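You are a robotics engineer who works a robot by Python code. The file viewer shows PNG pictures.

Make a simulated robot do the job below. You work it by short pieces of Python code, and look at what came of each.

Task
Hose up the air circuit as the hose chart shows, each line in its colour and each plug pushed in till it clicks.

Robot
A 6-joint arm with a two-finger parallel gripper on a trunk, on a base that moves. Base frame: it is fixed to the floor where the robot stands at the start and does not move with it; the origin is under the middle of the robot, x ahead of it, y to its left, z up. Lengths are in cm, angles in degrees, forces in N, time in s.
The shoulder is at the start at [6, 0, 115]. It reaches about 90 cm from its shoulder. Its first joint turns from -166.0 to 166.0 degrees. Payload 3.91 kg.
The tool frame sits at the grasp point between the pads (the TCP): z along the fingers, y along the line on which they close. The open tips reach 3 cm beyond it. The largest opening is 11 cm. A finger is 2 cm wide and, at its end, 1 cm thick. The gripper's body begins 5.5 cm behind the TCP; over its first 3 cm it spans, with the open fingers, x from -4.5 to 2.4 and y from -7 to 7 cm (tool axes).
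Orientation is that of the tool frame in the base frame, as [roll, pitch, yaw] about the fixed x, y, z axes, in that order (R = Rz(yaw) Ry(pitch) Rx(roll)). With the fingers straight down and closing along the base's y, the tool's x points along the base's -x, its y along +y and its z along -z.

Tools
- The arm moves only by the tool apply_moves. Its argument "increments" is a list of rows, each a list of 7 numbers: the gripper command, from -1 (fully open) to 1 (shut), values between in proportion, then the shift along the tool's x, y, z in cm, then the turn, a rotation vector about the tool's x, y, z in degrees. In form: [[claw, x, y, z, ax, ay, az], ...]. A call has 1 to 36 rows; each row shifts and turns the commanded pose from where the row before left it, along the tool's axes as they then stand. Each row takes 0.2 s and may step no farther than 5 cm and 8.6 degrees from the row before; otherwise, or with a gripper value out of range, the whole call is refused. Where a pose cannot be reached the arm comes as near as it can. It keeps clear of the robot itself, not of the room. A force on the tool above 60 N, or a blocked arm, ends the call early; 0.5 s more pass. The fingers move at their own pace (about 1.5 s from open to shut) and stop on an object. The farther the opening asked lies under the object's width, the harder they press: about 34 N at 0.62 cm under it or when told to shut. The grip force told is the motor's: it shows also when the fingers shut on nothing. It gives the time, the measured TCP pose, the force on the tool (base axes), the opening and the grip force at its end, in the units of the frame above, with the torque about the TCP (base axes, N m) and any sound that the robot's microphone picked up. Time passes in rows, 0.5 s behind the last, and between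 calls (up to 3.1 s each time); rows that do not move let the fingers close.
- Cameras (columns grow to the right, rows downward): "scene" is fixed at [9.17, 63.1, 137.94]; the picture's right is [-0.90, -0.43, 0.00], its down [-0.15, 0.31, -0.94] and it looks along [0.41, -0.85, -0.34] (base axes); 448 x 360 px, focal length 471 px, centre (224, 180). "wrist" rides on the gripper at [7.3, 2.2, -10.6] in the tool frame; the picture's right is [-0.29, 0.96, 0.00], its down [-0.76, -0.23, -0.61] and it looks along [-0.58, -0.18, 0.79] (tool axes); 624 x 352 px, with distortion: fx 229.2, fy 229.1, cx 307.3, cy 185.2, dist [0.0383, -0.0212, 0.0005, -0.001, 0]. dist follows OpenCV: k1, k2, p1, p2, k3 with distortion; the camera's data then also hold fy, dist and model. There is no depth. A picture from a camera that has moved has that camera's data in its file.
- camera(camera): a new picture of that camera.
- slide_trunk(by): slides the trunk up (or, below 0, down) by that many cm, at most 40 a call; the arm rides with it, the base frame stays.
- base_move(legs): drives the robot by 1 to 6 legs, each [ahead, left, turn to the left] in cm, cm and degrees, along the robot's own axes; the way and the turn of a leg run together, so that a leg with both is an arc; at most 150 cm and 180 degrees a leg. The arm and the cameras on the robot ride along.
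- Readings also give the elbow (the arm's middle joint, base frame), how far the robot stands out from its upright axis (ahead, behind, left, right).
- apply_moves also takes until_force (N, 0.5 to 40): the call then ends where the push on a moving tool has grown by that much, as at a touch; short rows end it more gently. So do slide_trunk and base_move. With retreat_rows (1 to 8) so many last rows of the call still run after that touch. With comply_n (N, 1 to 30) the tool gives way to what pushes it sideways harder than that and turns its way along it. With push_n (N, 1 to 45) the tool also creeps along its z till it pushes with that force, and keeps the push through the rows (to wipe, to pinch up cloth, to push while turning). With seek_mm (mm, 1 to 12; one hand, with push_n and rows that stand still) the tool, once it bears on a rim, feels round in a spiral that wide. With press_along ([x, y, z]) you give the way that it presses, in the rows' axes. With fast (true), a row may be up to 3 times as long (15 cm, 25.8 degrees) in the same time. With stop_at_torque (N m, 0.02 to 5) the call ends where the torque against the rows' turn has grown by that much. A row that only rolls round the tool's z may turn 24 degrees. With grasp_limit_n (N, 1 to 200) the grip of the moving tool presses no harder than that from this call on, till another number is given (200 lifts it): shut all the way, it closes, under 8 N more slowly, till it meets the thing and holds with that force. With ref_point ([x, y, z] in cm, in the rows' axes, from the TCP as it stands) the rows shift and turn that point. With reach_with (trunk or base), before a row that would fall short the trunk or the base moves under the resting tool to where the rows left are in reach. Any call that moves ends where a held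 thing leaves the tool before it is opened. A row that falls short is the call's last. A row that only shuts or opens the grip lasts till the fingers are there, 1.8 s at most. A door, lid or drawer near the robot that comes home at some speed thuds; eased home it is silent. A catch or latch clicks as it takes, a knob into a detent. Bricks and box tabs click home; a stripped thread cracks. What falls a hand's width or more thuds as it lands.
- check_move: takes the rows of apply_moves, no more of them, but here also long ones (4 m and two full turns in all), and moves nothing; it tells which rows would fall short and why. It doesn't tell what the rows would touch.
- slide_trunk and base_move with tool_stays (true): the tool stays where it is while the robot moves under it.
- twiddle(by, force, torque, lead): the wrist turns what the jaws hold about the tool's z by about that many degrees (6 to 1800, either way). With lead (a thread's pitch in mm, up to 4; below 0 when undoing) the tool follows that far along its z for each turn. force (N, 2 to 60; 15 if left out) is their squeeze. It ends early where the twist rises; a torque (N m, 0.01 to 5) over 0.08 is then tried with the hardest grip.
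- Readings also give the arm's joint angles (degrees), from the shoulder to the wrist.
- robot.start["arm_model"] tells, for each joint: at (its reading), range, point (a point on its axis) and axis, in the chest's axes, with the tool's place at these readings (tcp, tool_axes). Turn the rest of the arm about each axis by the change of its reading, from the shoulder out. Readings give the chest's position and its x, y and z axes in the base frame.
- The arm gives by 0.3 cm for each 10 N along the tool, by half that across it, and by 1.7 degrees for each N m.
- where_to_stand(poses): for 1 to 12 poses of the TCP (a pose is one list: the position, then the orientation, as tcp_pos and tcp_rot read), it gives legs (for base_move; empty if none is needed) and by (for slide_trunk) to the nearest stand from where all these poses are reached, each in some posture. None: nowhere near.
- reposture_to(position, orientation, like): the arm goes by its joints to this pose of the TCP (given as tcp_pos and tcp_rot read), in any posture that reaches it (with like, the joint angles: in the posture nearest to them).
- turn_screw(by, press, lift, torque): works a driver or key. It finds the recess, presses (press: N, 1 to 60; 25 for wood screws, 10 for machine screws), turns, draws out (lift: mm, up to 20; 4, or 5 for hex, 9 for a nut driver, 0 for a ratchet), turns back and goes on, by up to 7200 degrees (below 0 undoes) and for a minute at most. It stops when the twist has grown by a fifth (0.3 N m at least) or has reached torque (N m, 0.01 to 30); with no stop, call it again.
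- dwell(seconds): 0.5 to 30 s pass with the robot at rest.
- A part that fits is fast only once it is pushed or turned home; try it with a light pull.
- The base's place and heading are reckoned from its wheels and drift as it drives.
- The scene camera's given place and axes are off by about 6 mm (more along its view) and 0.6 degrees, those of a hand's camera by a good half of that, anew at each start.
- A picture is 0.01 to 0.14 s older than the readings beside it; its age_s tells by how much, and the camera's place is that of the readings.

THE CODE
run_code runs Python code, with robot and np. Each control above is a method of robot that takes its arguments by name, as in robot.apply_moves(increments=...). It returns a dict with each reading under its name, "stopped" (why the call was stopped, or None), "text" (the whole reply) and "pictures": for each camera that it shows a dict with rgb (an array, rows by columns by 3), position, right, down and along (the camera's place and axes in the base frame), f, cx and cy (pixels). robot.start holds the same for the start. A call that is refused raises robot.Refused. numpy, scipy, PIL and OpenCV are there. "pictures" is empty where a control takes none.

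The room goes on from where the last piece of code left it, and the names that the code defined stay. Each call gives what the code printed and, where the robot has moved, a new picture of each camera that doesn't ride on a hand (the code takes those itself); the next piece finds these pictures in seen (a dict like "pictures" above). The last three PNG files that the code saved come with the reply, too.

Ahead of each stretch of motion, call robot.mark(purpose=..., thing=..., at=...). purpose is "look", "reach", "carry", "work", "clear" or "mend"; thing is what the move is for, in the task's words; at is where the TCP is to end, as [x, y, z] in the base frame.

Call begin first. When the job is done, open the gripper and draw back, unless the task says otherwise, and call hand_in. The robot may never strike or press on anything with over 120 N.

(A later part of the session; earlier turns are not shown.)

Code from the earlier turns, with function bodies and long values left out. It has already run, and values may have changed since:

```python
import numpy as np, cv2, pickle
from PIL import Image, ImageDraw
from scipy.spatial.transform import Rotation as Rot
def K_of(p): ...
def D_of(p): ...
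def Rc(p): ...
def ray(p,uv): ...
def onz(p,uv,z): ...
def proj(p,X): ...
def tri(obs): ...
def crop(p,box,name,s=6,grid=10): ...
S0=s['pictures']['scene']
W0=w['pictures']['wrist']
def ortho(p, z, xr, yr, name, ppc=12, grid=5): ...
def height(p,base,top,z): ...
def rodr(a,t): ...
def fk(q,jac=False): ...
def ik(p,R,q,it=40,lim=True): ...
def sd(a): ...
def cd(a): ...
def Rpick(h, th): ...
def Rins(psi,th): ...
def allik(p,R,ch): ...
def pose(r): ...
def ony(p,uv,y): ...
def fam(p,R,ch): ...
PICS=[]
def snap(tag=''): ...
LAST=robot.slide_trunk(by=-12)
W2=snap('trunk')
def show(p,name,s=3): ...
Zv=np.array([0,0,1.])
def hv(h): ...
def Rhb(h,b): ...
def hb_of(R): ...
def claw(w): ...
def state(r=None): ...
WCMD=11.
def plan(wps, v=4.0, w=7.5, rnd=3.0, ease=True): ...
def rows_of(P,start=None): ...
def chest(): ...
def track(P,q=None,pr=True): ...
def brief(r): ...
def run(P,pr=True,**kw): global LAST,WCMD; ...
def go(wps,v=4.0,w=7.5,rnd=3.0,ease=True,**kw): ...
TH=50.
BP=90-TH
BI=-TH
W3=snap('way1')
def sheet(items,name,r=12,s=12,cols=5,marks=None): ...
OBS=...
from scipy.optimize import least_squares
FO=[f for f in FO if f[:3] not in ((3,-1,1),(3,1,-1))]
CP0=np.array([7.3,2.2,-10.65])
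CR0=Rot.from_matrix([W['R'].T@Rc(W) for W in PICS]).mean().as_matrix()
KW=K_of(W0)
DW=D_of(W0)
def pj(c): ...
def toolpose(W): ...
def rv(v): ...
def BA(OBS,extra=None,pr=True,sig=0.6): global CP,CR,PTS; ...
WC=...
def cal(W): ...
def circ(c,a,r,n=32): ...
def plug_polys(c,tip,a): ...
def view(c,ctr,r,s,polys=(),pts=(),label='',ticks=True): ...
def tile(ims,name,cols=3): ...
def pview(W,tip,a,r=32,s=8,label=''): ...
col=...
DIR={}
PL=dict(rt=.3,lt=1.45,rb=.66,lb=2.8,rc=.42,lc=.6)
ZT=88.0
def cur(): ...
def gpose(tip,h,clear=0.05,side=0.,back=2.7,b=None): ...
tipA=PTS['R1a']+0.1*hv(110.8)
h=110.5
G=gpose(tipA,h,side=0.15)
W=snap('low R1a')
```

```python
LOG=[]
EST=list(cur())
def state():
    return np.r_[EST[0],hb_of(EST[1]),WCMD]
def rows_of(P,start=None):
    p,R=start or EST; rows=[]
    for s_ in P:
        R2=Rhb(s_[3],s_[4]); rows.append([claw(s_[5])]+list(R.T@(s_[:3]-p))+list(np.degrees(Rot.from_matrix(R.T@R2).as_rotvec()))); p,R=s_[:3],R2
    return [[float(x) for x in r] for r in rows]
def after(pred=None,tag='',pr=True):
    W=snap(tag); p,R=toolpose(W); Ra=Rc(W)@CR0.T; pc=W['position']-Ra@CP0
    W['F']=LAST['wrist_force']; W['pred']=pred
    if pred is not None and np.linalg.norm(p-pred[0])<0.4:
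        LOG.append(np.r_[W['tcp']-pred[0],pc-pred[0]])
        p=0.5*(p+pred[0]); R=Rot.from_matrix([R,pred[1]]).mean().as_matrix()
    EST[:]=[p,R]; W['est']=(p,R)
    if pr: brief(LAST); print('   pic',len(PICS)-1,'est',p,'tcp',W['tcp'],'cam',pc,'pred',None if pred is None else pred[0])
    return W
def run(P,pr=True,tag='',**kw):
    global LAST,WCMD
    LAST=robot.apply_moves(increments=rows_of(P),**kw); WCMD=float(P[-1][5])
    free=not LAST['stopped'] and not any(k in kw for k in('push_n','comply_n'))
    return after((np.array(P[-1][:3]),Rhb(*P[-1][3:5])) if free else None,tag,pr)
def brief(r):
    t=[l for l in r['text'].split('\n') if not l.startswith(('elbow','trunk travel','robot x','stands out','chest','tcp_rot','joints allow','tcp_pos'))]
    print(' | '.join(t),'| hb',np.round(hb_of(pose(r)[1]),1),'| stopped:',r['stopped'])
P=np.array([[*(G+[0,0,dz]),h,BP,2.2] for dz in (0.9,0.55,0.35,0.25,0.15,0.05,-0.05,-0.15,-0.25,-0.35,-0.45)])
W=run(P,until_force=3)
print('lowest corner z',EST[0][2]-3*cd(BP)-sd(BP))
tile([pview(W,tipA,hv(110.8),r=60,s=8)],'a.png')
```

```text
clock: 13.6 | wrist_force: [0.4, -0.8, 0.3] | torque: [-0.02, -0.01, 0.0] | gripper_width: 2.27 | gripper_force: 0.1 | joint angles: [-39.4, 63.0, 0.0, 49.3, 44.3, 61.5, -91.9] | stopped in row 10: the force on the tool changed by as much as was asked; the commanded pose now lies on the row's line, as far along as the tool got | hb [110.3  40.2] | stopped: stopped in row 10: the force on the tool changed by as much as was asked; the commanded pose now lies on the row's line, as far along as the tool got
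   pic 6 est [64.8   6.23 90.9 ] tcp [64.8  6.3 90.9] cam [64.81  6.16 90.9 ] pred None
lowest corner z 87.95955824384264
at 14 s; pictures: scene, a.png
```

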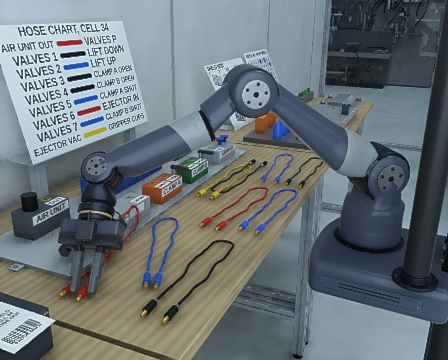

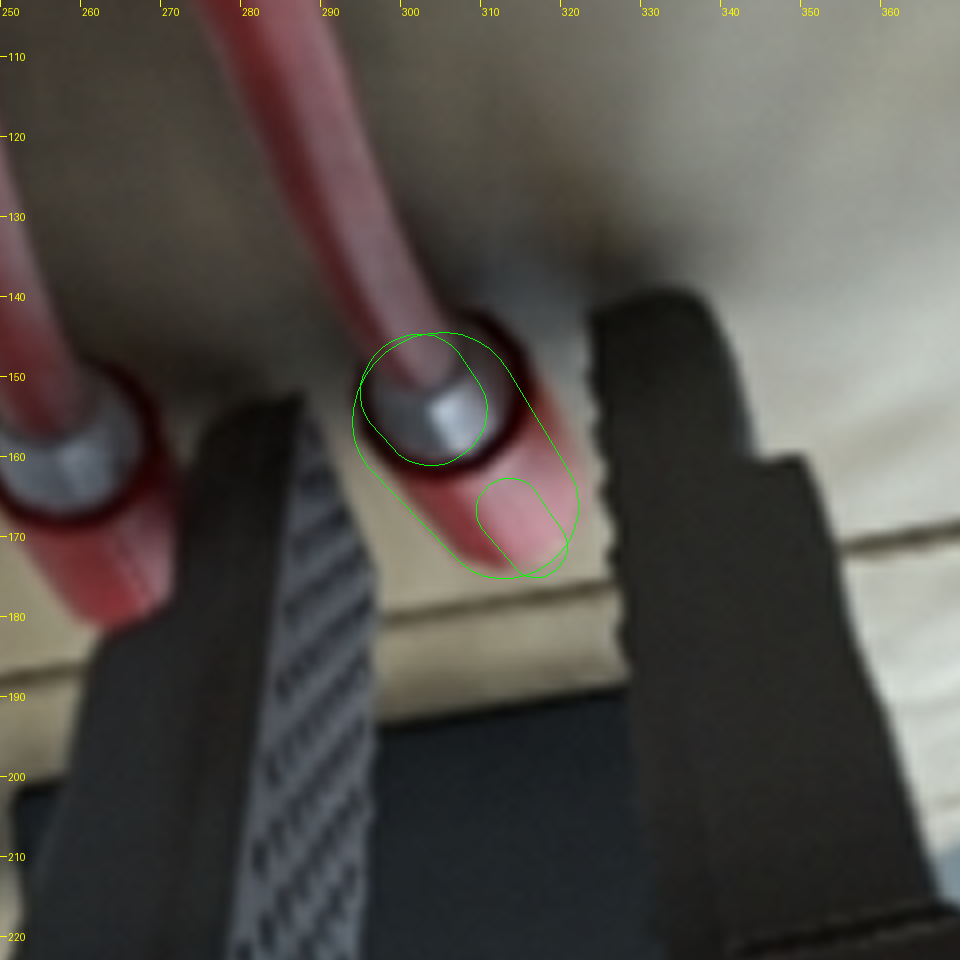

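```python
ZT=87.93
robot.mark(purpose='reach',thing='red hose plug',at=[float(x) for x in EST[0]])
s_=state(); s_[5]=0
W=run(np.array([s_]),tag='grip R1a')
# scene camera registration
SP={'plate':(70.5,275.3),'UP':(86,221.5),'DOWN':(128.3,196.5),'R1a':(77.3,299),'R1b':(60,295.3),'K1a':(162.7,321),'K1b':(141.7,315),'B1a':(155.3,285.8),'B1b':(145.3,285),'plate2':(245.5,150.3)}
PTS['plate2']=onz(cal(W2),(133,244),88.7)
far={'blueM1':((256,232),(286,87)),'redM1':((216,228.3),(313,127.3)),'blackF1':((300.3,185.3),(134,138.3)),'blueF2':((261.7,180),(173,180.3)),'yel1':((211,197.3),(260,184))}
for k,(a,b) in far.items(): SP[k]=a; PTS[k]=onz(cal(W2),b,88.6)
def scam(x):
    c=dict(S0); c['position']=S0['position']+x[:3]; M=Rc(S0)@rv(x[3:]); c['right'],c['down'],c['along']=M.T; return c
sol=least_squares(lambda x:np.r_[np.concatenate([proj(scam(x),PTS[k])-uv for k,uv in SP.items()])/.6,x[:3]/1.5,x[3:]/1],np.zeros(6),loss='soft_l1')
SC=scam(sol.x); print(sol.x,{k:(proj(SC,PTS[k])-uv).round(1).tolist() for k,uv in SP.items()})
print('AIR',tri([(SC,(45.3,198.3)),(cal(W3),(130.7,207.3))]))
for k,a,b in [('ASHUT',(152.5,181.5),(307.7,227.3)),('AOPEN',(163.3,175),(287.3,232.3)),('BSHUT',(183,164.5),(248,242)),('BOPEN',(191,159),(229.5,246.5))]: print(k,tri([(SC,a),(cal(W2),b)]))
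for uv in [(90.5,172.7),(99.5,168.7),(108.3,164.7),(116.3,160.7),(124,157.3),(131.3,153.7),(138.3,150.7),(145,147.5)]: print(onz(SC,uv,96))
print('chart corner',tri([(SC,(32,164)),(cal(W3),(75.5,256))]))
tile([pview(W,tipA,hv(110.8),r=60,s=8)],'a.png')
```

```text
clock: 14.3 | wrist_force: [-0.1, -0.1, 0.5] | torque: [-0.03, 0.04, 0.02] | gripper_width: 1.33 | gripper_force: 34.2 | joint angles: [-39.3, 63.0, 0.0, 49.1, 44.2, 62.0, -92.2] | hb [110.8  40.3] | stopped: None
   pic 7 est [64.79  6.25 90.93] tcp [64.85  6.27 90.89] cam [64.69  6.25 91.04] pred [64.8   6.23 90.9 ]
[ 0.24  0.47 -0.9   0.18  0.13 -0.31] {'plate': [-1.0, 0.6], 'UP': [-0.1, 0.1], 'DOWN': [0.4, -0.0], 'R1a': [0.0, -0.5], 'R1b': [0.7, -1.1], 'K1a': [0.9, 0.1], 'K1b': [-0.5, 0.1], 'B1a': [-0.1, 0.4], 'B1b': [-0.1, 0.7], 'plate2': [0.7, 0.4], 'blueM1': [-0.1, -0.4], 'redM1': [0.2, -0.1], 'blackF1': [-0.5, -0.1], 'blueF2': [-0.0, -0.2], 'yel1': [-0.4, -0.1]}
AIR (array([ 91.46, -10.92,  94.95]), [array([-0. , -0.1]), array([ 0.1, -0.1])])
ASHUT (array([ 77.38, -34.72,  93.6 ]), [array([0.1, 0.1]), array([0.1, 0.1])])
AOPEN (array([ 77.54, -40.33,  93.63]), [array([0.2, 0.2]), array([0.1, 0.2])])
BSHUT (array([ 78.13, -51.99,  93.26]), [array([-0., -0.]), array([-0. , -0.1])])
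BOPEN (array([ 78.5 , -57.75,  93.22]), [array([0.3, 0.3]), array([0.2, 0.4])])
[ 92.16 -27.69  96.  ]
[ 92.21 -31.39  96.  ]
[ 92.31 -35.25  96.  ]
[ 92.62 -39.22  96.  ]
[ 92.66 -42.87  96.  ]
[ 92.94 -46.82  96.  ]
[ 92.93 -50.39  96.  ]
[ 93.13 -54.26  96.  ]
chart corner (array([ 98.55, -14.72, 101.19]), [array([0.1, 0.3]), array([-0.3,  0.5])])
at 14 s; pictures: scene, a.png
```

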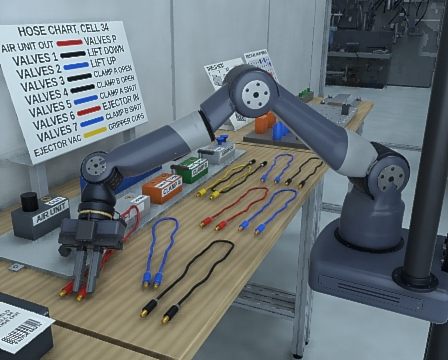

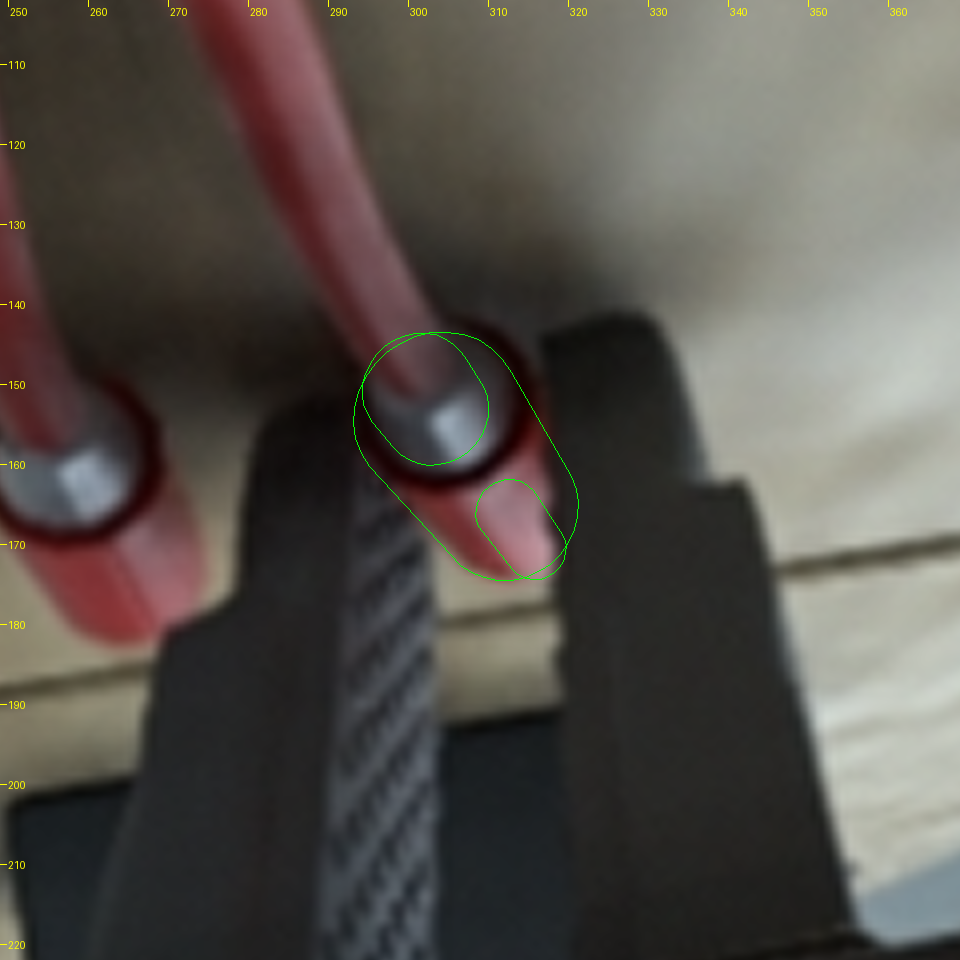

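```python
AT=np.array([-sd(TH),0,cd(TH)])   # plug axis in the tool
TIP=EST[1].T@(np.array([tipA[0],tipA[1],ZT+0.66])-EST[0]); print(TIP); TIP[1]=0
def ipose(port,h,up,b=None):
    R=Rhb(h,BI if b is None else b); return np.array(port)+[0,0,up]-R@TIP
PORT={'AIR':np.array([91.46,-10.92,94.95])}
hI=187
H=ipose(PORT['AIR'],hI,4.0); print(H)
s0=state()
P=plan([[*(s0[:3]+[0.5,-1,7]),s0[3]+5,BP-8,0],[80,-7,107,165,-25,0],[*(H+[-1,0,3]),hI,BI,0],[*H,hI,BI,0]])
track(P); print(robot.check_move(increments=rows_of(P))['text'])
robot.mark(purpose='carry',thing='red hose plug to AIR UNIT OUT',at=[float(x) for x in ipose(PORT['AIR'],hI,0)])
k=len(P)-6
Wa=run(P[:k],tag='carry'); Wb=run(P[k:],tag='hover AIR')
show(Wa,'a.png');show(Wb,'b.png')
```

```text
[-2.06 -0.08  4.81]
[ 89.12 -11.21 103.62]
rows 18 err 2.97 min [ -40.   53.    2.  -32.   36. -138.] max [-32.  74.  49.  44. 108. -84.] step [ 2.  4.  8.  7. 11.  6.] end [ -32.   55.   46.  -32.   36. -137.]
would fall short: row 8 (row 8: joint 3 at its end (1 is at the shoulder); short by 2.0 cm and 7.0 degrees; another posture of the arm reaches the last pose; with reach_with the robot looks for a place from which the rows are in reach)
clock: 16.2 | wrist_force: [-0.4, 0.3, -0.3] | torque: [0.01, 0.01, -0.03] | gripper_width: 1.33 | gripper_force: 33.6 | joint angles: [-40.1, 72.6, 0.0, 1.8, 5.1, 106.4, -98.5] | out of reach, approached as far as the arm can: row 8 (row 8: joint 3 at its end (1 is at the shoulder); short by 2.1 cm and 7.0 degrees) | hb [139.1   5. ] | stopped: None
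   pic 8 est [ 72.22  -0.6  102.32] tcp [ 72.27  -0.62 102.35] cam [ 72.16  -0.57 102.3 ] pred [ 79.31  -6.4  106.53]
Traceback (most recent call last):
  File "code18", line 14, in <module>
    Wa=run(P[:k],tag='carry'); Wb=run(P[k:],tag='hover AIR')
                                  ~~~^^^^^^^^^^^^^^^^^^^^^^^
  File "code16", line 22, in run
    LAST=robot.apply_moves(increments=rows_of(P),**kw); WCMD=float(P[-1][5])
Refused: row 1 steps farther than a row can; nothing moved
at 16 s; pictures: scene
```

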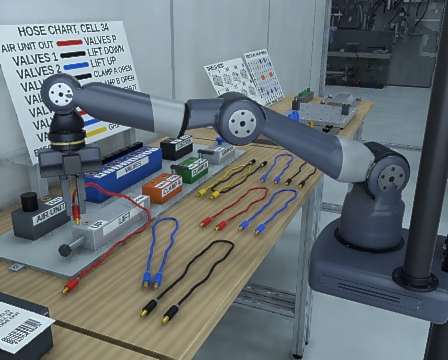

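```python
show(PICS[8],'c.png')
def ok(P,pr=True):
    e,q=track(P,pr=pr); t=robot.check_move(increments=rows_of(P))['text']
    if e>0.15 or 'every row is in reach' not in t: raise Exception('not ok: %.2f %s'%(e,t))
P=plan([[76,-7,104.5,165,-24,0],[84,-10.5,105.5,182,-45,0],[*H,hI,BI,0]])
ok(P)
robot.mark(purpose='carry',thing='red hose plug to AIR UNIT OUT',at=[float(x) for x in ipose(PORT['AIR'],hI,0)])
k=len(P)-3
Wa=run(P[:k],tag='carry'); Wb=run(P[k:],tag='hover AIR')
show(Wa,'a.png');show(Wb,'b.png')
```

```text
rows 11 err 0.00 min [ -41.   50.    2.  -33.   35. -137.] max [-32.  73.  49.   5. 106. -98.] step [3. 4. 8. 5. 9. 6.] end [ -32.   55.   46.  -32.   35. -137.]
clock: 18.1 | wrist_force: [-0.8, 0.2, 0.5] | torque: [0.02, 0.03, 0.0] | gripper_width: 1.33 | gripper_force: 34.0 | joint angles: [-38.5, 50.2, 0.0, 47.5, -28.9, 56.5, -127.2] | hb [175.4 -37.1] | stopped: None
   pic 9 est [ 80.55  -9.1  104.74] tcp [ 80.46  -9.09 104.78] cam [ 80.64  -9.11 104.7 ] pred [ 81.    -9.17 105.11]
clock: 19.3 | wrist_force: [-0.5, 0.4, 0.4] | torque: [0.0, -0.01, -0.01] | gripper_width: 1.33 | gripper_force: 34.1 | joint angles: [-31.7, 55.5, 0.0, 45.1, -32.0, 36.0, -137.7] | hb [186.9 -50.2] | stopped: None
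   pic 10 est [ 89.5  -11.13 103.72] tcp [ 89.44 -11.11 103.72] cam [ 89.56 -11.14 103.72] pred [ 89.12 -11.21 103.62]
at 19 s; pictures: scene, c.png, a.png, b.png
```

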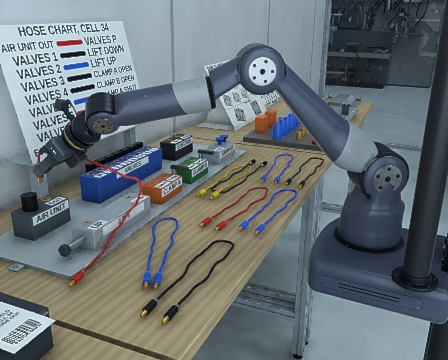

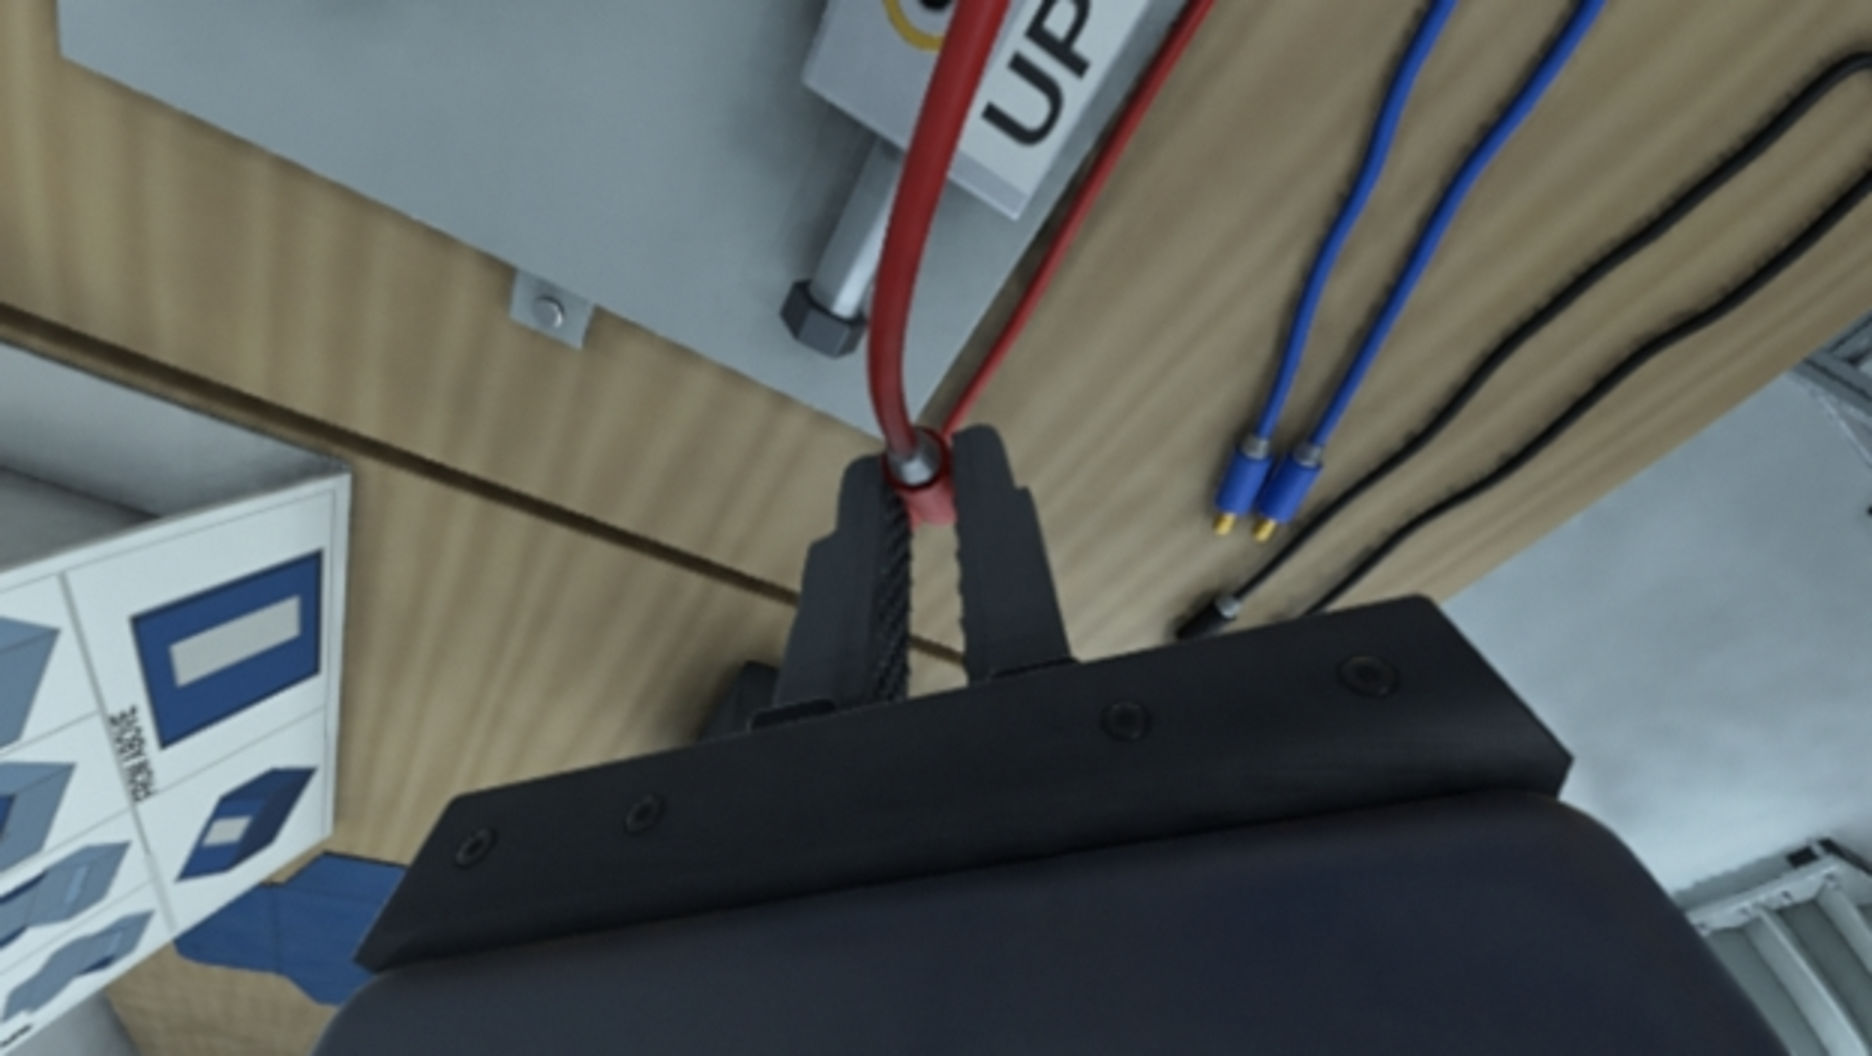

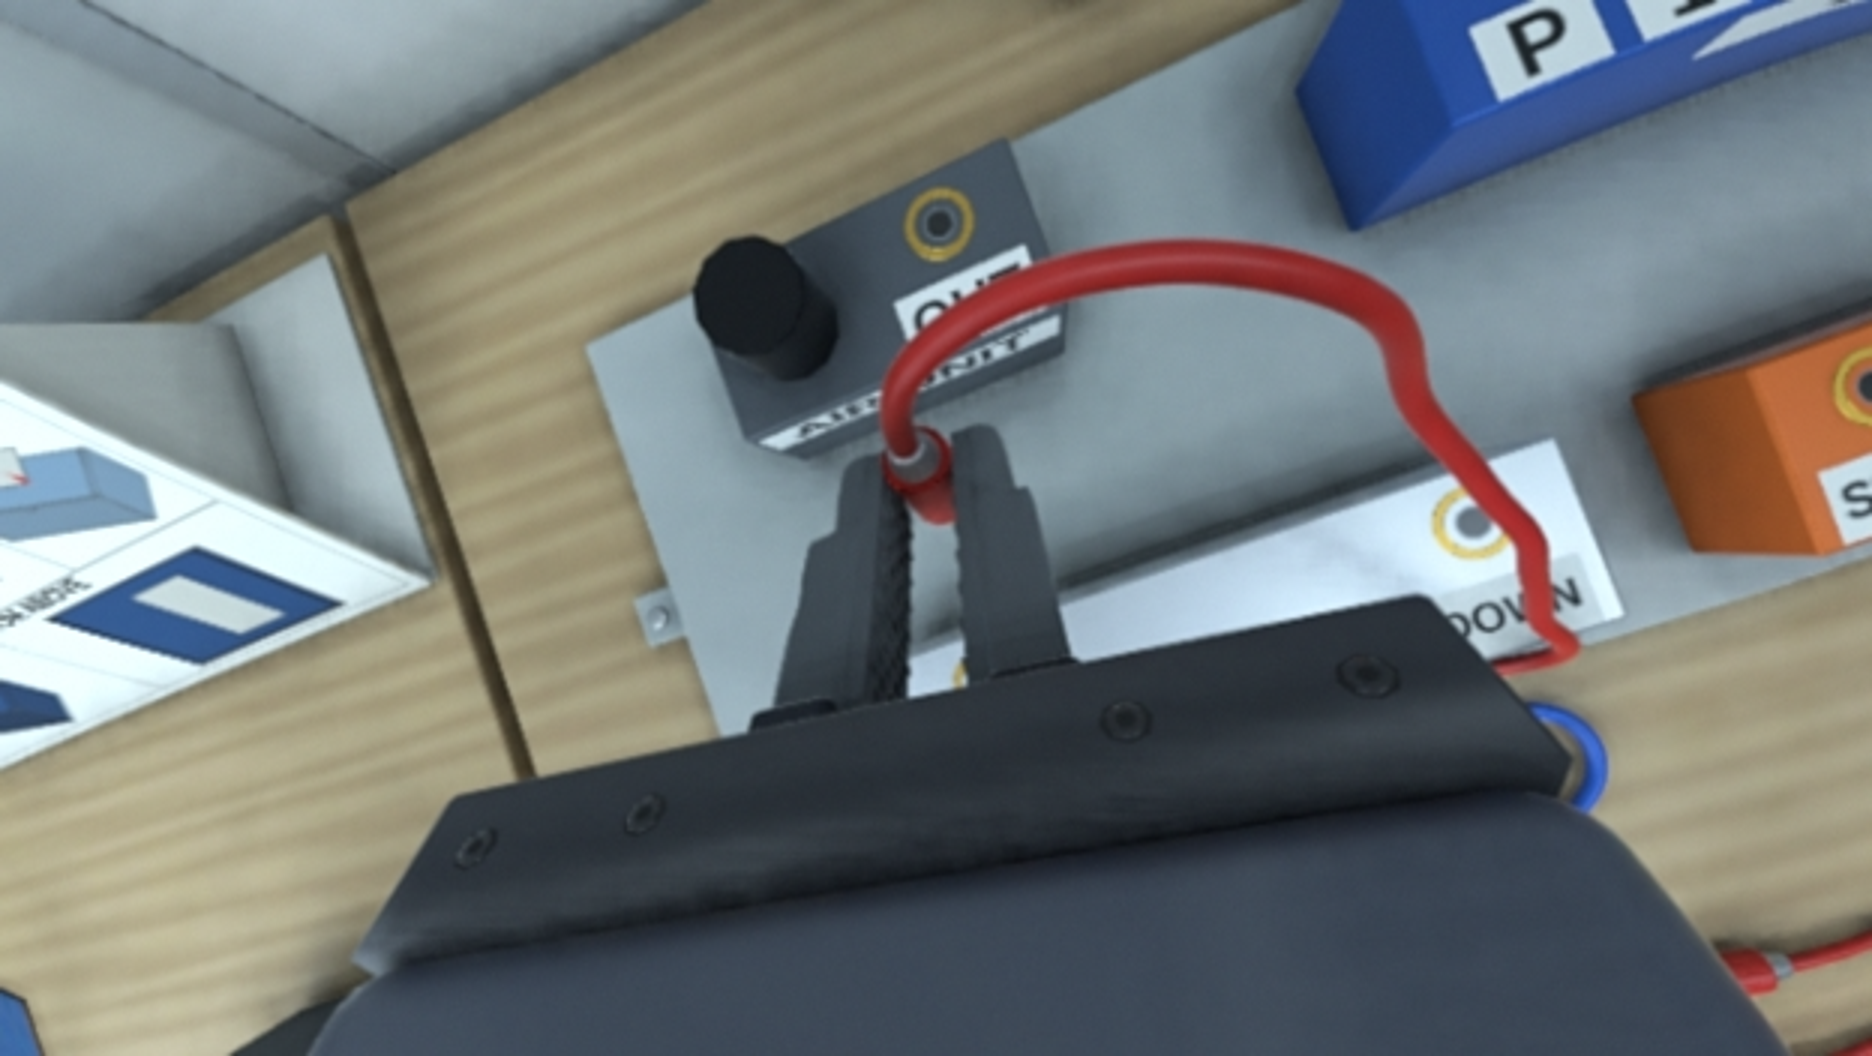

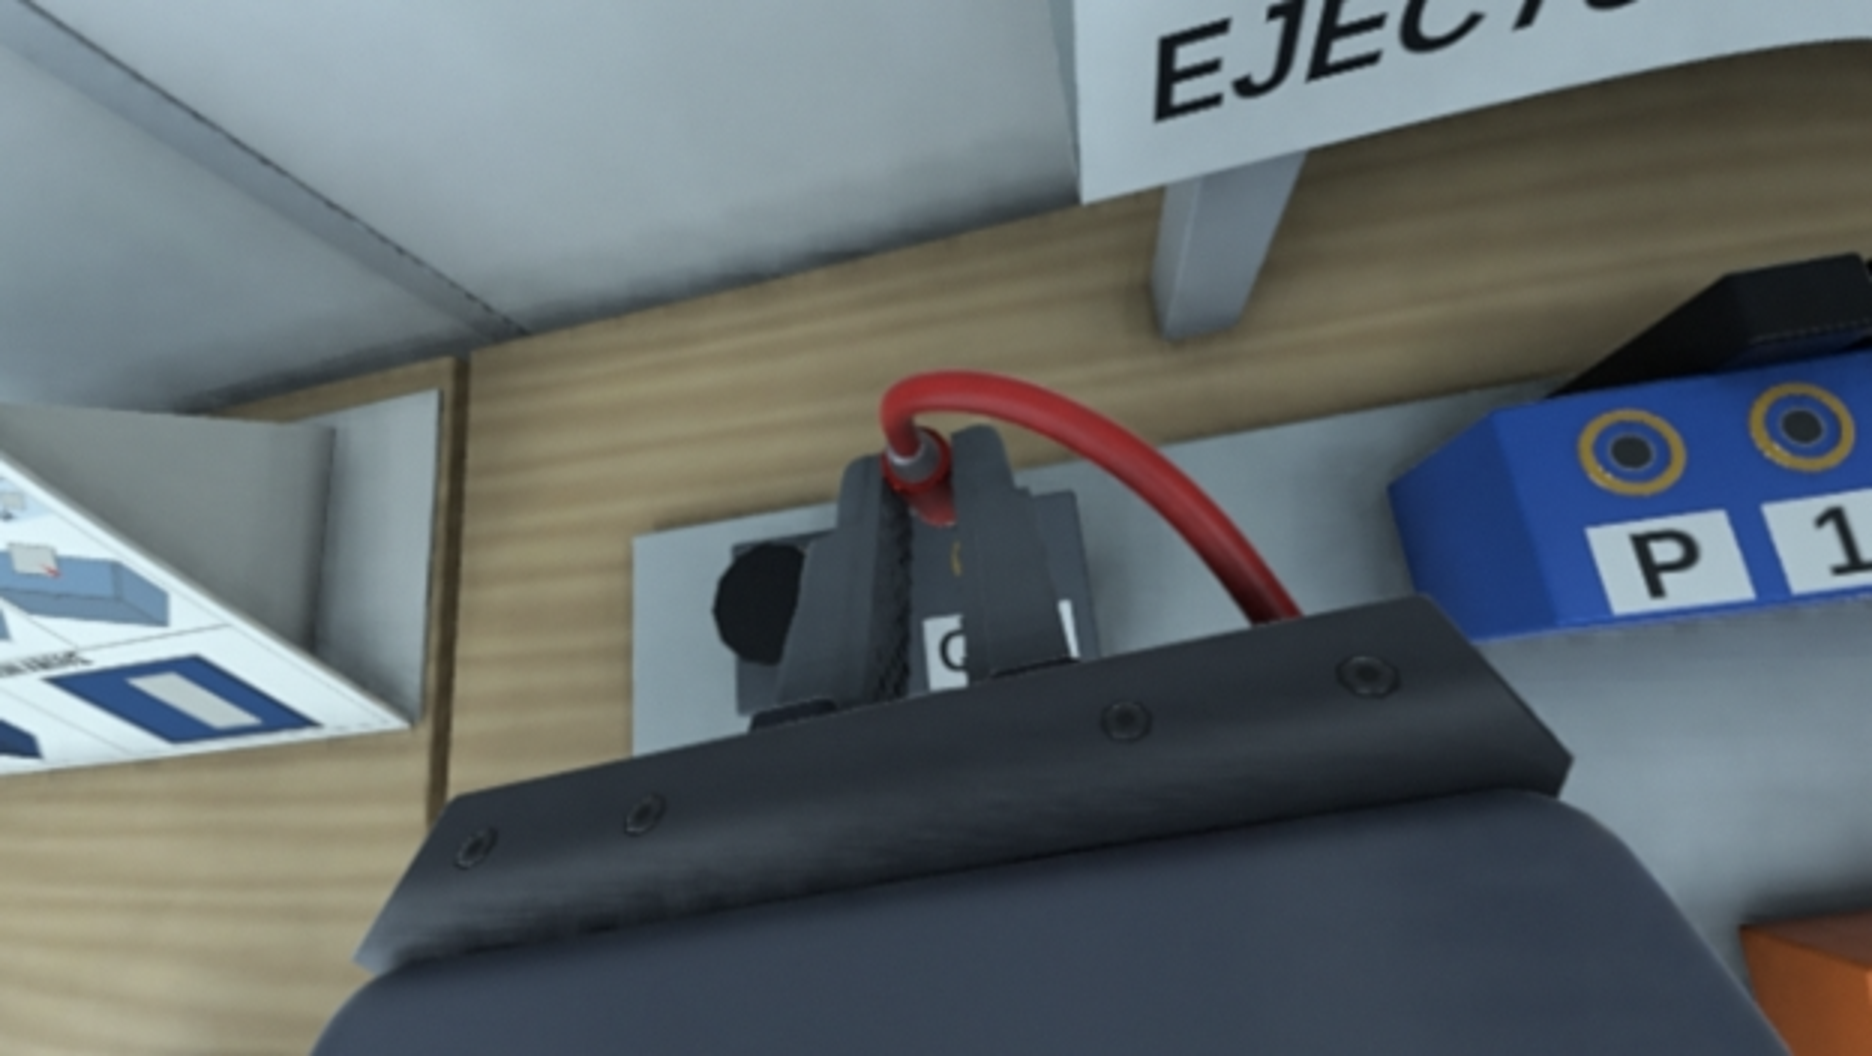

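```python
Wc=snap('again'); print(Wb['position'],Wc['position'],Wb['age_s'],Wc['age_s'],Wa['age_s'])
def ring(W,X,z=None,show_=None,half=1.6,ppc=40):
    # rectify round X and fit the brass ring / dark hole; returns pixel of the centre
    c=cal(W); z=X[2] if z is None else z
    im=np.array(ortho(c,z,(X[0]-half,X[0]+half),(X[1]-half,X[1]+half),None,ppc,grid=1000)).astype(float)
    return im
def rect(c,X,half=1.6,ppc=40):
    n=int(2*half*ppc); g=(np.arange(n)-(n-1)/2)/ppc
    A,B=np.meshgrid(-g,-g,indexing='ij'); P=np.stack([X[0]+A,X[1]+B,np.full(A.shape,X[2])],-1)
    uv=proj(c,P.reshape(-1,3)).reshape(n,n,2).astype(np.float32)
    return cv2.remap(c['rgb'],uv[...,0],uv[...,1],cv2.INTER_CUBIC),P
def ringfit(W,X,half=1.8,ppc=40):
    c=cal(W); im,P=rect(c,X,half,ppc); f=im.astype(float)
    y=(np.minimum(f[...,0],f[...,1]*1.25)-f[...,2]); y=np.where(f[...,1]>0.6*f[...,0],y,0); y=np.clip(y,0,None)
    best=None
    for r0 in np.arange(0.7,1.05,0.025):
        n=int(1.25*ppc); g=np.arange(-n,n+1)/ppc; rr=np.hypot(*np.meshgrid(g,g))
        k=np.exp(-((rr-r0)/.09)**2); k2=np.exp(-((rr-r0)/.25)**2); k=k/k.sum()-k2/k2.sum()
        sc=cv2.filter2D(y,-1,k,borderType=cv2.BORDER_REPLICATE); i=np.unravel_index(sc.argmax(),sc.shape)
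        if best is None or sc[i]>best[0]: best=(sc[i],r0,i)
    sc,r0,i=best; Q=P[i]; v=im.copy(); cv2.circle(v,(int(i[1]),int(i[0])),int(round(r0*ppc)),(0,255,0),1); cv2.circle(v,(int(i[1]),int(i[0])),1,(255,0,255),-1)
    return Q,proj(c,Q),r0,sc,Image.fromarray(v).resize((288,288),Image.BICUBIC)
ims=[]
for nm,i,uv,z in [('AIR',9,(312.7,74),95),('DOWN',9,(491,174),93.5),('P',11,(543.5,150.3),96),('V1',11,(600.3,142),96),('DOWN',3,(21.3,102.3),93.5),('AIR',3,(130.7,207.3),95),('UP',3,(199,162.5),93.5)]:
    Q,u,r0,sc,im=ringfit(PICS[i],onz(cal(PICS[i]),uv,z)); print(nm,i,Q,u,round(r0,3),round(sc,1)); ims.append(im)
tile(ims,'a.png',7)
OBS['AIR']={3:(130.7,207.3),9:(312.7,74)}
OBS['plate']={1:(446,128),2:(471.3,149.8),3:(297,148),4:(251.5,114)}
OBS['plateB']={8:(19.5,18.3),9:(194.5,115),11:(210.5,178.5)}
OBS['screw']={4:(97.3,145.7),8:(182.5,104),9:(218.7,206)}
OBS['airBR']={9:(335,45.7),11:(358,163.5)}
OBS['chartc']={3:(75.5,256),11:(360.7,67.7)}
OBS['B1a'][8]=(421,176.7); OBS['B1b'][8]=(407.3,175)
OBS['airFL']={3:(203.5,180),9:(266,153)}
OBS['valBL']={9:(432,31),11:(462.5,163)}
OBS['card']={8:(116.5,154.5),9:(145,193)}
it=[(PICS[i],uv,k+str(i)) for k,o in OBS.items() for i,uv in o.items() if i>4 or k in('screw','chartc','airFL','AIR')]
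sheet(it,'b.png',cols=7,s=10)
```

```text
[ 86.32 -13.71 116.15] [ 86.32 -13.71 116.15] 0.1 0.1 0.112
AIR 9 [ 91.23 -11.15  95.  ] [312.54  73.93] 0.975 20.2
DOWN 9 [ 76.59 -23.73  93.5 ] [490.52 174.  ] 0.975 18.6
P 11 [ 91.87 -28.    96.  ] [543.26 150.17] 1.0 24.7
V1 11 [ 92.   -31.84  96.  ] [600.32 141.51] 1.0 23.2
DOWN 3 [ 76.83 -23.41  93.5 ] [ 21.09 102.49] 0.975 16.7
AIR 3 [ 91.22 -10.94  95.  ] [130.92 206.9 ] 0.95 4.5
UP 3 [76.3  -7.44 93.5 ] [199.04 162.34] 0.975 6.6
at 19 s; pictures: b.png
```

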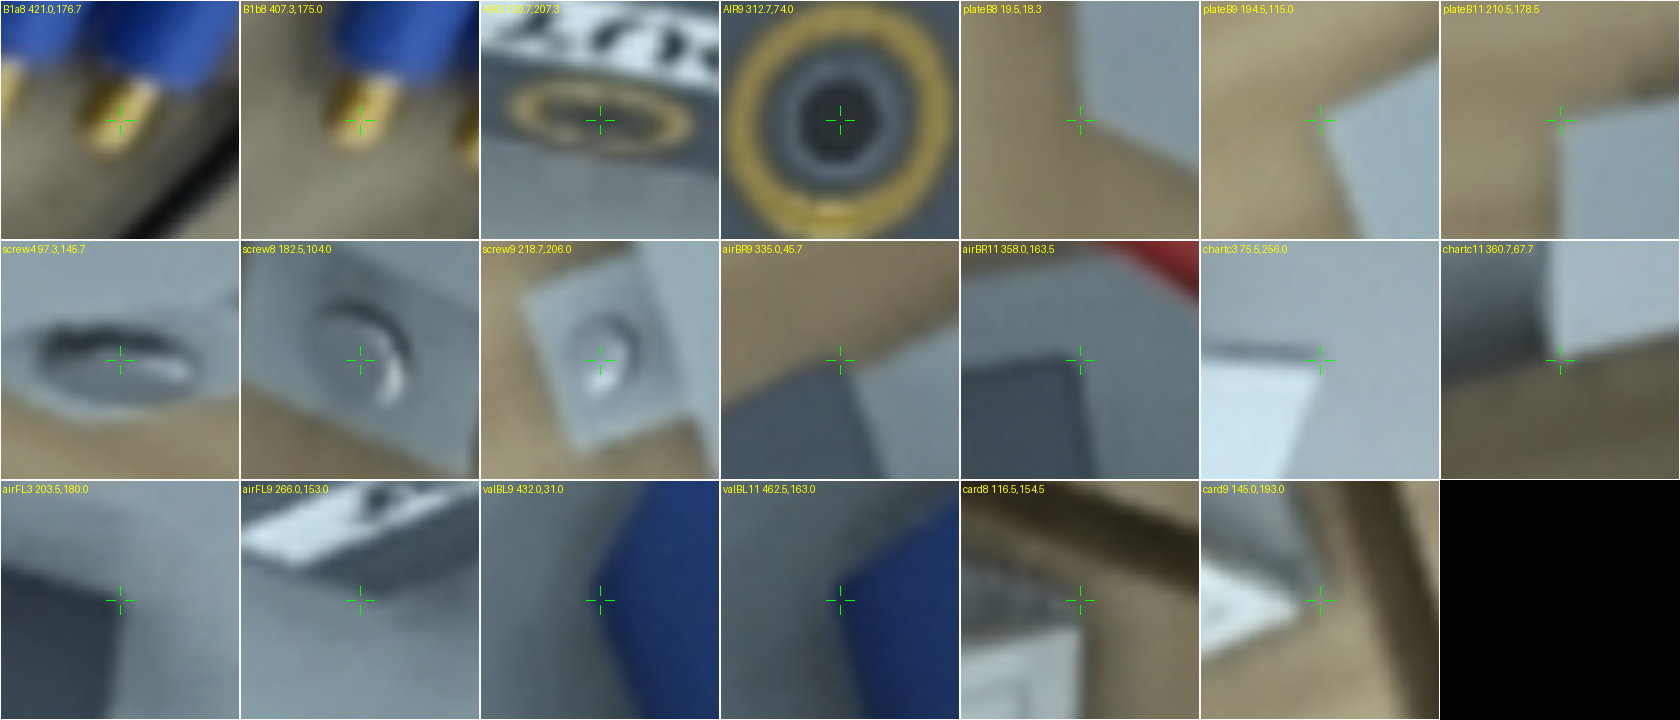

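```python
OBS['airBR']={9:(335.3,46.3),11:(357.7,163.3)}; OBS['chartc']={3:(75.3,257),11:(360,67.3)}; OBS['valBL']={9:(431.3,30),11:(462.3,161.5)}
OBS['airFL']={3:(203.7,179.7),9:(268,153)}; del OBS['card']
OBS['AIR']={3:(130.9,206.9),9:(312.5,73.9)}; OBS['DOWN'][9]=(490.5,174); OBS['DOWN'][3]=(21.1,102.5); OBS['B1a'][8]=(420.3,177.2)
EX=lambda P:[(P['UP'][2]-P['DOWN'][2])/0.03,(P['AIR'][2]-P['airBR'][2])/0.08,(P['plate'][2]-P['plateB'][2])/.03,(P['plate'][2]-P['valBL'][2])/.1]+[(P[k][2]-88.6)/.08 for k in('K1a','K1b','B1a','B1b','R1b')]
_=BA(OBS,EX,pr=2)
def tcam(W):
    c=dict(W); c['position']=CP; c['right'],c['down'],c['along']=CR.T; return c
ims=[]
for i in (7,9,11):
    c=tcam(PICS[i]); ims.append(view(c,(308,160),26,10,plug_polys(c,TIP,AT)+[proj(c,circ(TIP-4.25*AT,AT,.66))]))
tile(ims,'a.png')
c=cal(PICS[11]); X=PTS['AIR']
tile([view(c,proj(c,X),40,10,[proj(c,circ(X,Zv,1.1)),proj(c,circ(X,Zv,.87))])],'b.png')
```

```text
cost 19.0 dp [ 0.43 -0.01  0.03] dr [ 0.39 -0.23  0.32] fg [-0.02  0.01  0.08] sig [0.06 0.04 0.07 0.13 0.09 0.11 0.02 0.07 0.03]
plate [69.78  5.23 88.74] [0.08 0.15 0.12] [[-0.2, 0.1], [1.0, 0.1], [-0.1, 0.8], [0.1, -0.5]]
UP [76.17 -7.69 93.55] [0.15 0.09 0.12] [[-0.1, 0.4], [0.1, -0.2], [0.0, -0.1]]
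DOWN [ 76.64 -23.64  93.55] [0.09 0.07 0.12] [[0.3, 0.3], [0.6, -0.1], [-0.3, -0.1], [-0.2, 0.1]]
R1a [63.24 10.41 88.76] [0.07 0.12 0.1 ] [[-0.1, -0.1], [0.1, 0.2], [0.0, 0.2], [0.1, -0.2]]
R1b [66.94 10.61 88.63] [0.08 0.12 0.07] [[0.1, -0.4], [-0.3, -0.3], [0.1, 0.2], [-0.3, -0.1]]
K1a [46.27  9.01 88.59] [0.08 0.09 0.06] [[-0.3, 0.2], [-0.3, 0.1], [0.6, -0.5], [-0.4, 0.7]]
K1b [50.55  9.23 88.58] [0.07 0.09 0.07] [[0.1, -0.4], [-0.3, 0.2], [-0.2, -0.4], [-0.0, 0.9]]
B1a [53.18  0.91 88.64] [0.07 0.07 0.06] [[0.4, -0.2], [-0.1, 0.0], [-0.3, -0.1], [0.1, -0.2], [-0.5, 0.4]]
B1b [54.99  1.54 88.62] [0.07 0.07 0.06] [[0.4, -0.2], [0.0, -0.2], [-0.5, 0.2], [0.2, -0.3], [-0.4, 0.4]]
seam [39.97 15.61 87.55] [0.12 0.16 0.12] [[0.1, 0.2], [0.0, -0.2]]
AIR [ 91.48 -11.19  94.77] [0.13 0.07 0.18] [[0.0, -0.1], [-0.0, -0.0]]
plateB [95.62  6.05 88.74] [0.11 0.1  0.12] [[-0.1, -0.1], [-0.1, -0.0], [-0.1, 0.2]]
screw [82.56  6.88 88.48] [0.09 0.12 0.14] [[0.1, 0.1], [0.1, -0.1], [0.0, -0.5]]
airBR [ 93.12 -14.12  94.76] [0.12 0.07 0.19] [[-0.0, -0.3], [-0.0, 0.3]]
chartc [ 98.41 -14.99 101.21] [0.18 0.07 0.18] [[0.1, 0.0], [0.1, -0.0]]
airFL [86.99 -2.4  88.85] [0.13 0.1  0.22] [[0.2, 0.1], [0.1, -0.1]]
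valBL [ 93.56 -25.41  88.75] [0.1  0.11 0.15] [[0.2, 0.1], [-0.1, -0.1]]
f [[-0.0, 0.4], [0.0, -0.2], [0.5, -0.4], [0.3, 0.4], [0.0, -0.0], [0.3, 0.4], [-0.3, 0.1], [-0.1, -0.0], [-0.3, -0.1]]
{1: [-0.02, 0.03, 0.01, 0.04, 0.02, 0.05], 2: [0.01, -0.0, -0.02, -0.03, -0.02, 0.02], 3: [0.0, -0.06, 0.02, -0.01, -0.01, 0.01], 4: [-0.05, -0.04, -0.05, -0.01, 0.02, -0.0], 8: [0.02, 0.12, 0.0, 0.02, -0.0, -0.07], 9: [0.05, -0.02, 0.0, -0.01, -0.03, -0.03], 11: [-0.03, 0.01, -0.01, 0.01, 0.01, 0.01]}
at 19 s; pictures: a.png, b.png
```

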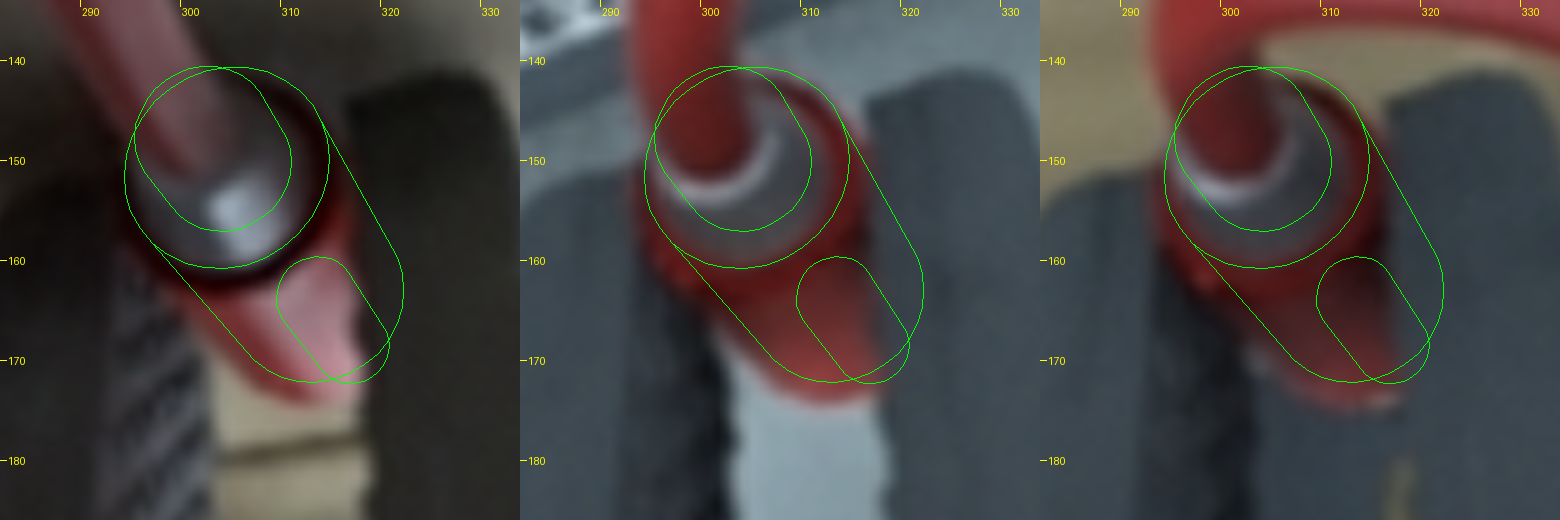

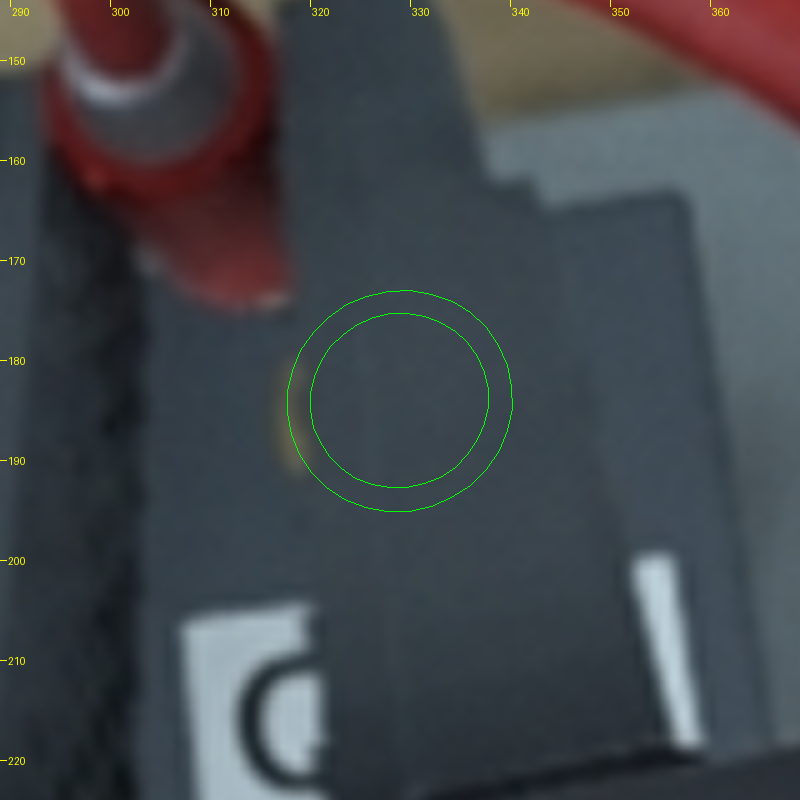

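```python
PL['rb']=0.7
def inhand(uv,TIP0,A=None):
    A=AT if A is None else A
    o,d=ray(tcam(PICS[-1]),uv); c=TIP0-4.25*A; t=((c-o)@A)/(d@A); return o+t*d+4.25*A
T2=inhand((304.7,152.5),TIP); print(TIP,T2)
TIP=T2.copy(); TIP[1]=0.5*T2[1]
c=tcam(PICS[11]); tile([view(c,(308,160),26,10,plug_polys(c,TIP,AT)+[proj(c,circ(TIP-4.25*AT,AT,.7))])],'a.png')
PORT['AIR']=PTS['AIR']+[0,0.03,0]
robot.mark(purpose='carry',thing='red hose plug to AIR UNIT OUT',at=[float(x) for x in ipose(PORT['AIR'],hI,0.5)])
W=go([[*ipose(PORT['AIR'],hI,0.5),hI,BI,0]],v=1.6)
def tipnow(): return EST[0]+EST[1]@TIP
print('tip',tipnow()-PORT['AIR'])
robot.mark(purpose='work',thing='push red plug into AIR UNIT OUT',at=[float(x) for x in ipose(PORT['AIR'],hI,-1.4)])
LAST=robot.apply_moves(increments=[[1,0,0,0,0,0,0]]*10,push_n=20,seek_mm=4,press_along=[float(x) for x in EST[1].T@-Zv])
W=after(None,'pushed'); print('tip',tipnow()-PORT['AIR'])
c=tcam(W); tile([view(c,(308,160),50,8,plug_polys(c,TIP,AT))],'b.png')
```

```text
[-2.06  0.    4.81] [-2.14 -0.02  4.72]
clock: 20.5 | wrist_force: [-0.6, -1.0, 0.1] | torque: [0.03, 0.01, -0.02] | gripper_width: 1.33 | gripper_force: 34.1 | joint angles: [-31.5, 57.0, 0.0, 48.8, -35.5, 31.5, -132.9] | hb [186.8 -50. ] | stopped: None
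   pic 12 est [ 89.23 -11.43 100.03] tcp [ 89.16 -11.47 100.05] cam [ 89.26 -11.37 100.2 ] pred [ 89.25 -11.44  99.94]
tip [-0.02  0.02  0.59]
clock: 24.0 | wrist_force: [-2.7, -0.3, 3.1] | mean force: [-0.95, -1.18, 5.97] | torque: [0.01, 0.07, -0.05] | gripper_width: 1.33 | gripper_force: 33.8 | joint angles: [-32.0, 57.9, 0.0, 51.9, -45.4, 27.7, -122.9] | the tool went since the first touch: [-0.15, 0.02, -0.99] | heard: snap | stopped in row 10: it sank and bears again, or is held from two sides; the commanded pose is now the measured one | hb [186.5 -52.5] | stopped: stopped in row 10: it sank and bears again, or is held from two sides; the commanded pose is now the measured one
   pic 13 est [ 88.98 -11.49  98.05] tcp [ 88.93 -11.49  98.09] cam [ 89.03 -11.5   98.02] pred None
tip [-0.07 -0.08 -1.29]
at 24 s; pictures: scene, a.png, b.png
```

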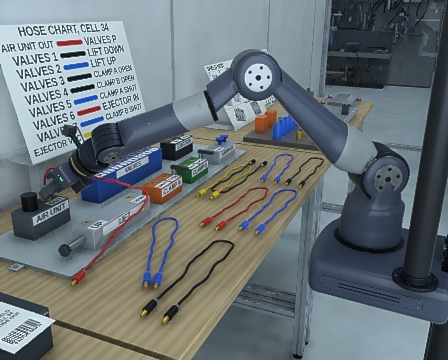

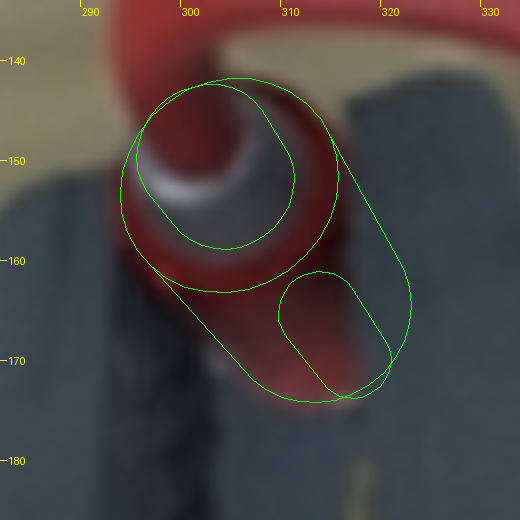

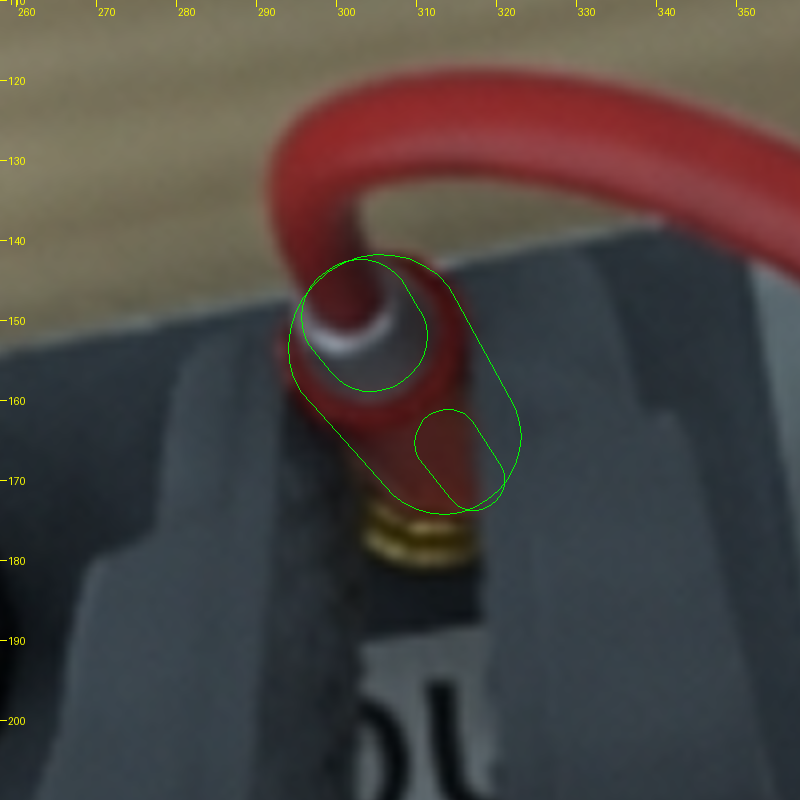

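```python
def rel(dlist,cl,**kw):
    global LAST
    rows=[[cl]+[float(x) for x in EST[1].T@np.array(d,float)]+[0,0,0] for d in dlist]
    LAST=robot.apply_moves(increments=rows,**kw); return after(None)
robot.mark(purpose='work',thing='light pull on red plug',at=[float(x) for x in EST[0]+[0,0,.2]])
W=rel([[0,0,.1],[0,0,.1],[0,0,0],[0,0,0]],1); print('tip',tipnow()-PORT['AIR'])
crop(robot.camera(camera='scene')['pictures']['scene'],(0,140,180,310),'a.png',7)
```

```text
clock: 24.9 | wrist_force: [-2.7, -0.3, -0.4] | mean force: [-3.28, -0.55, -0.22] | torque: [0.02, 0.09, 0.01] | gripper_width: 1.33 | gripper_force: 33.7 | joint angles: [-32.0, 57.9, 0.0, 51.8, -45.1, 27.9, -123.3] | hb [186.5 -52.4] | stopped: None
   pic 14 est [ 88.97 -11.47  98.07] tcp [ 88.94 -11.48  98.1 ] cam [ 89.   -11.45  98.03] pred None
tip [-0.09 -0.05 -1.28]
at 25 s; pictures: scene, a.png
```

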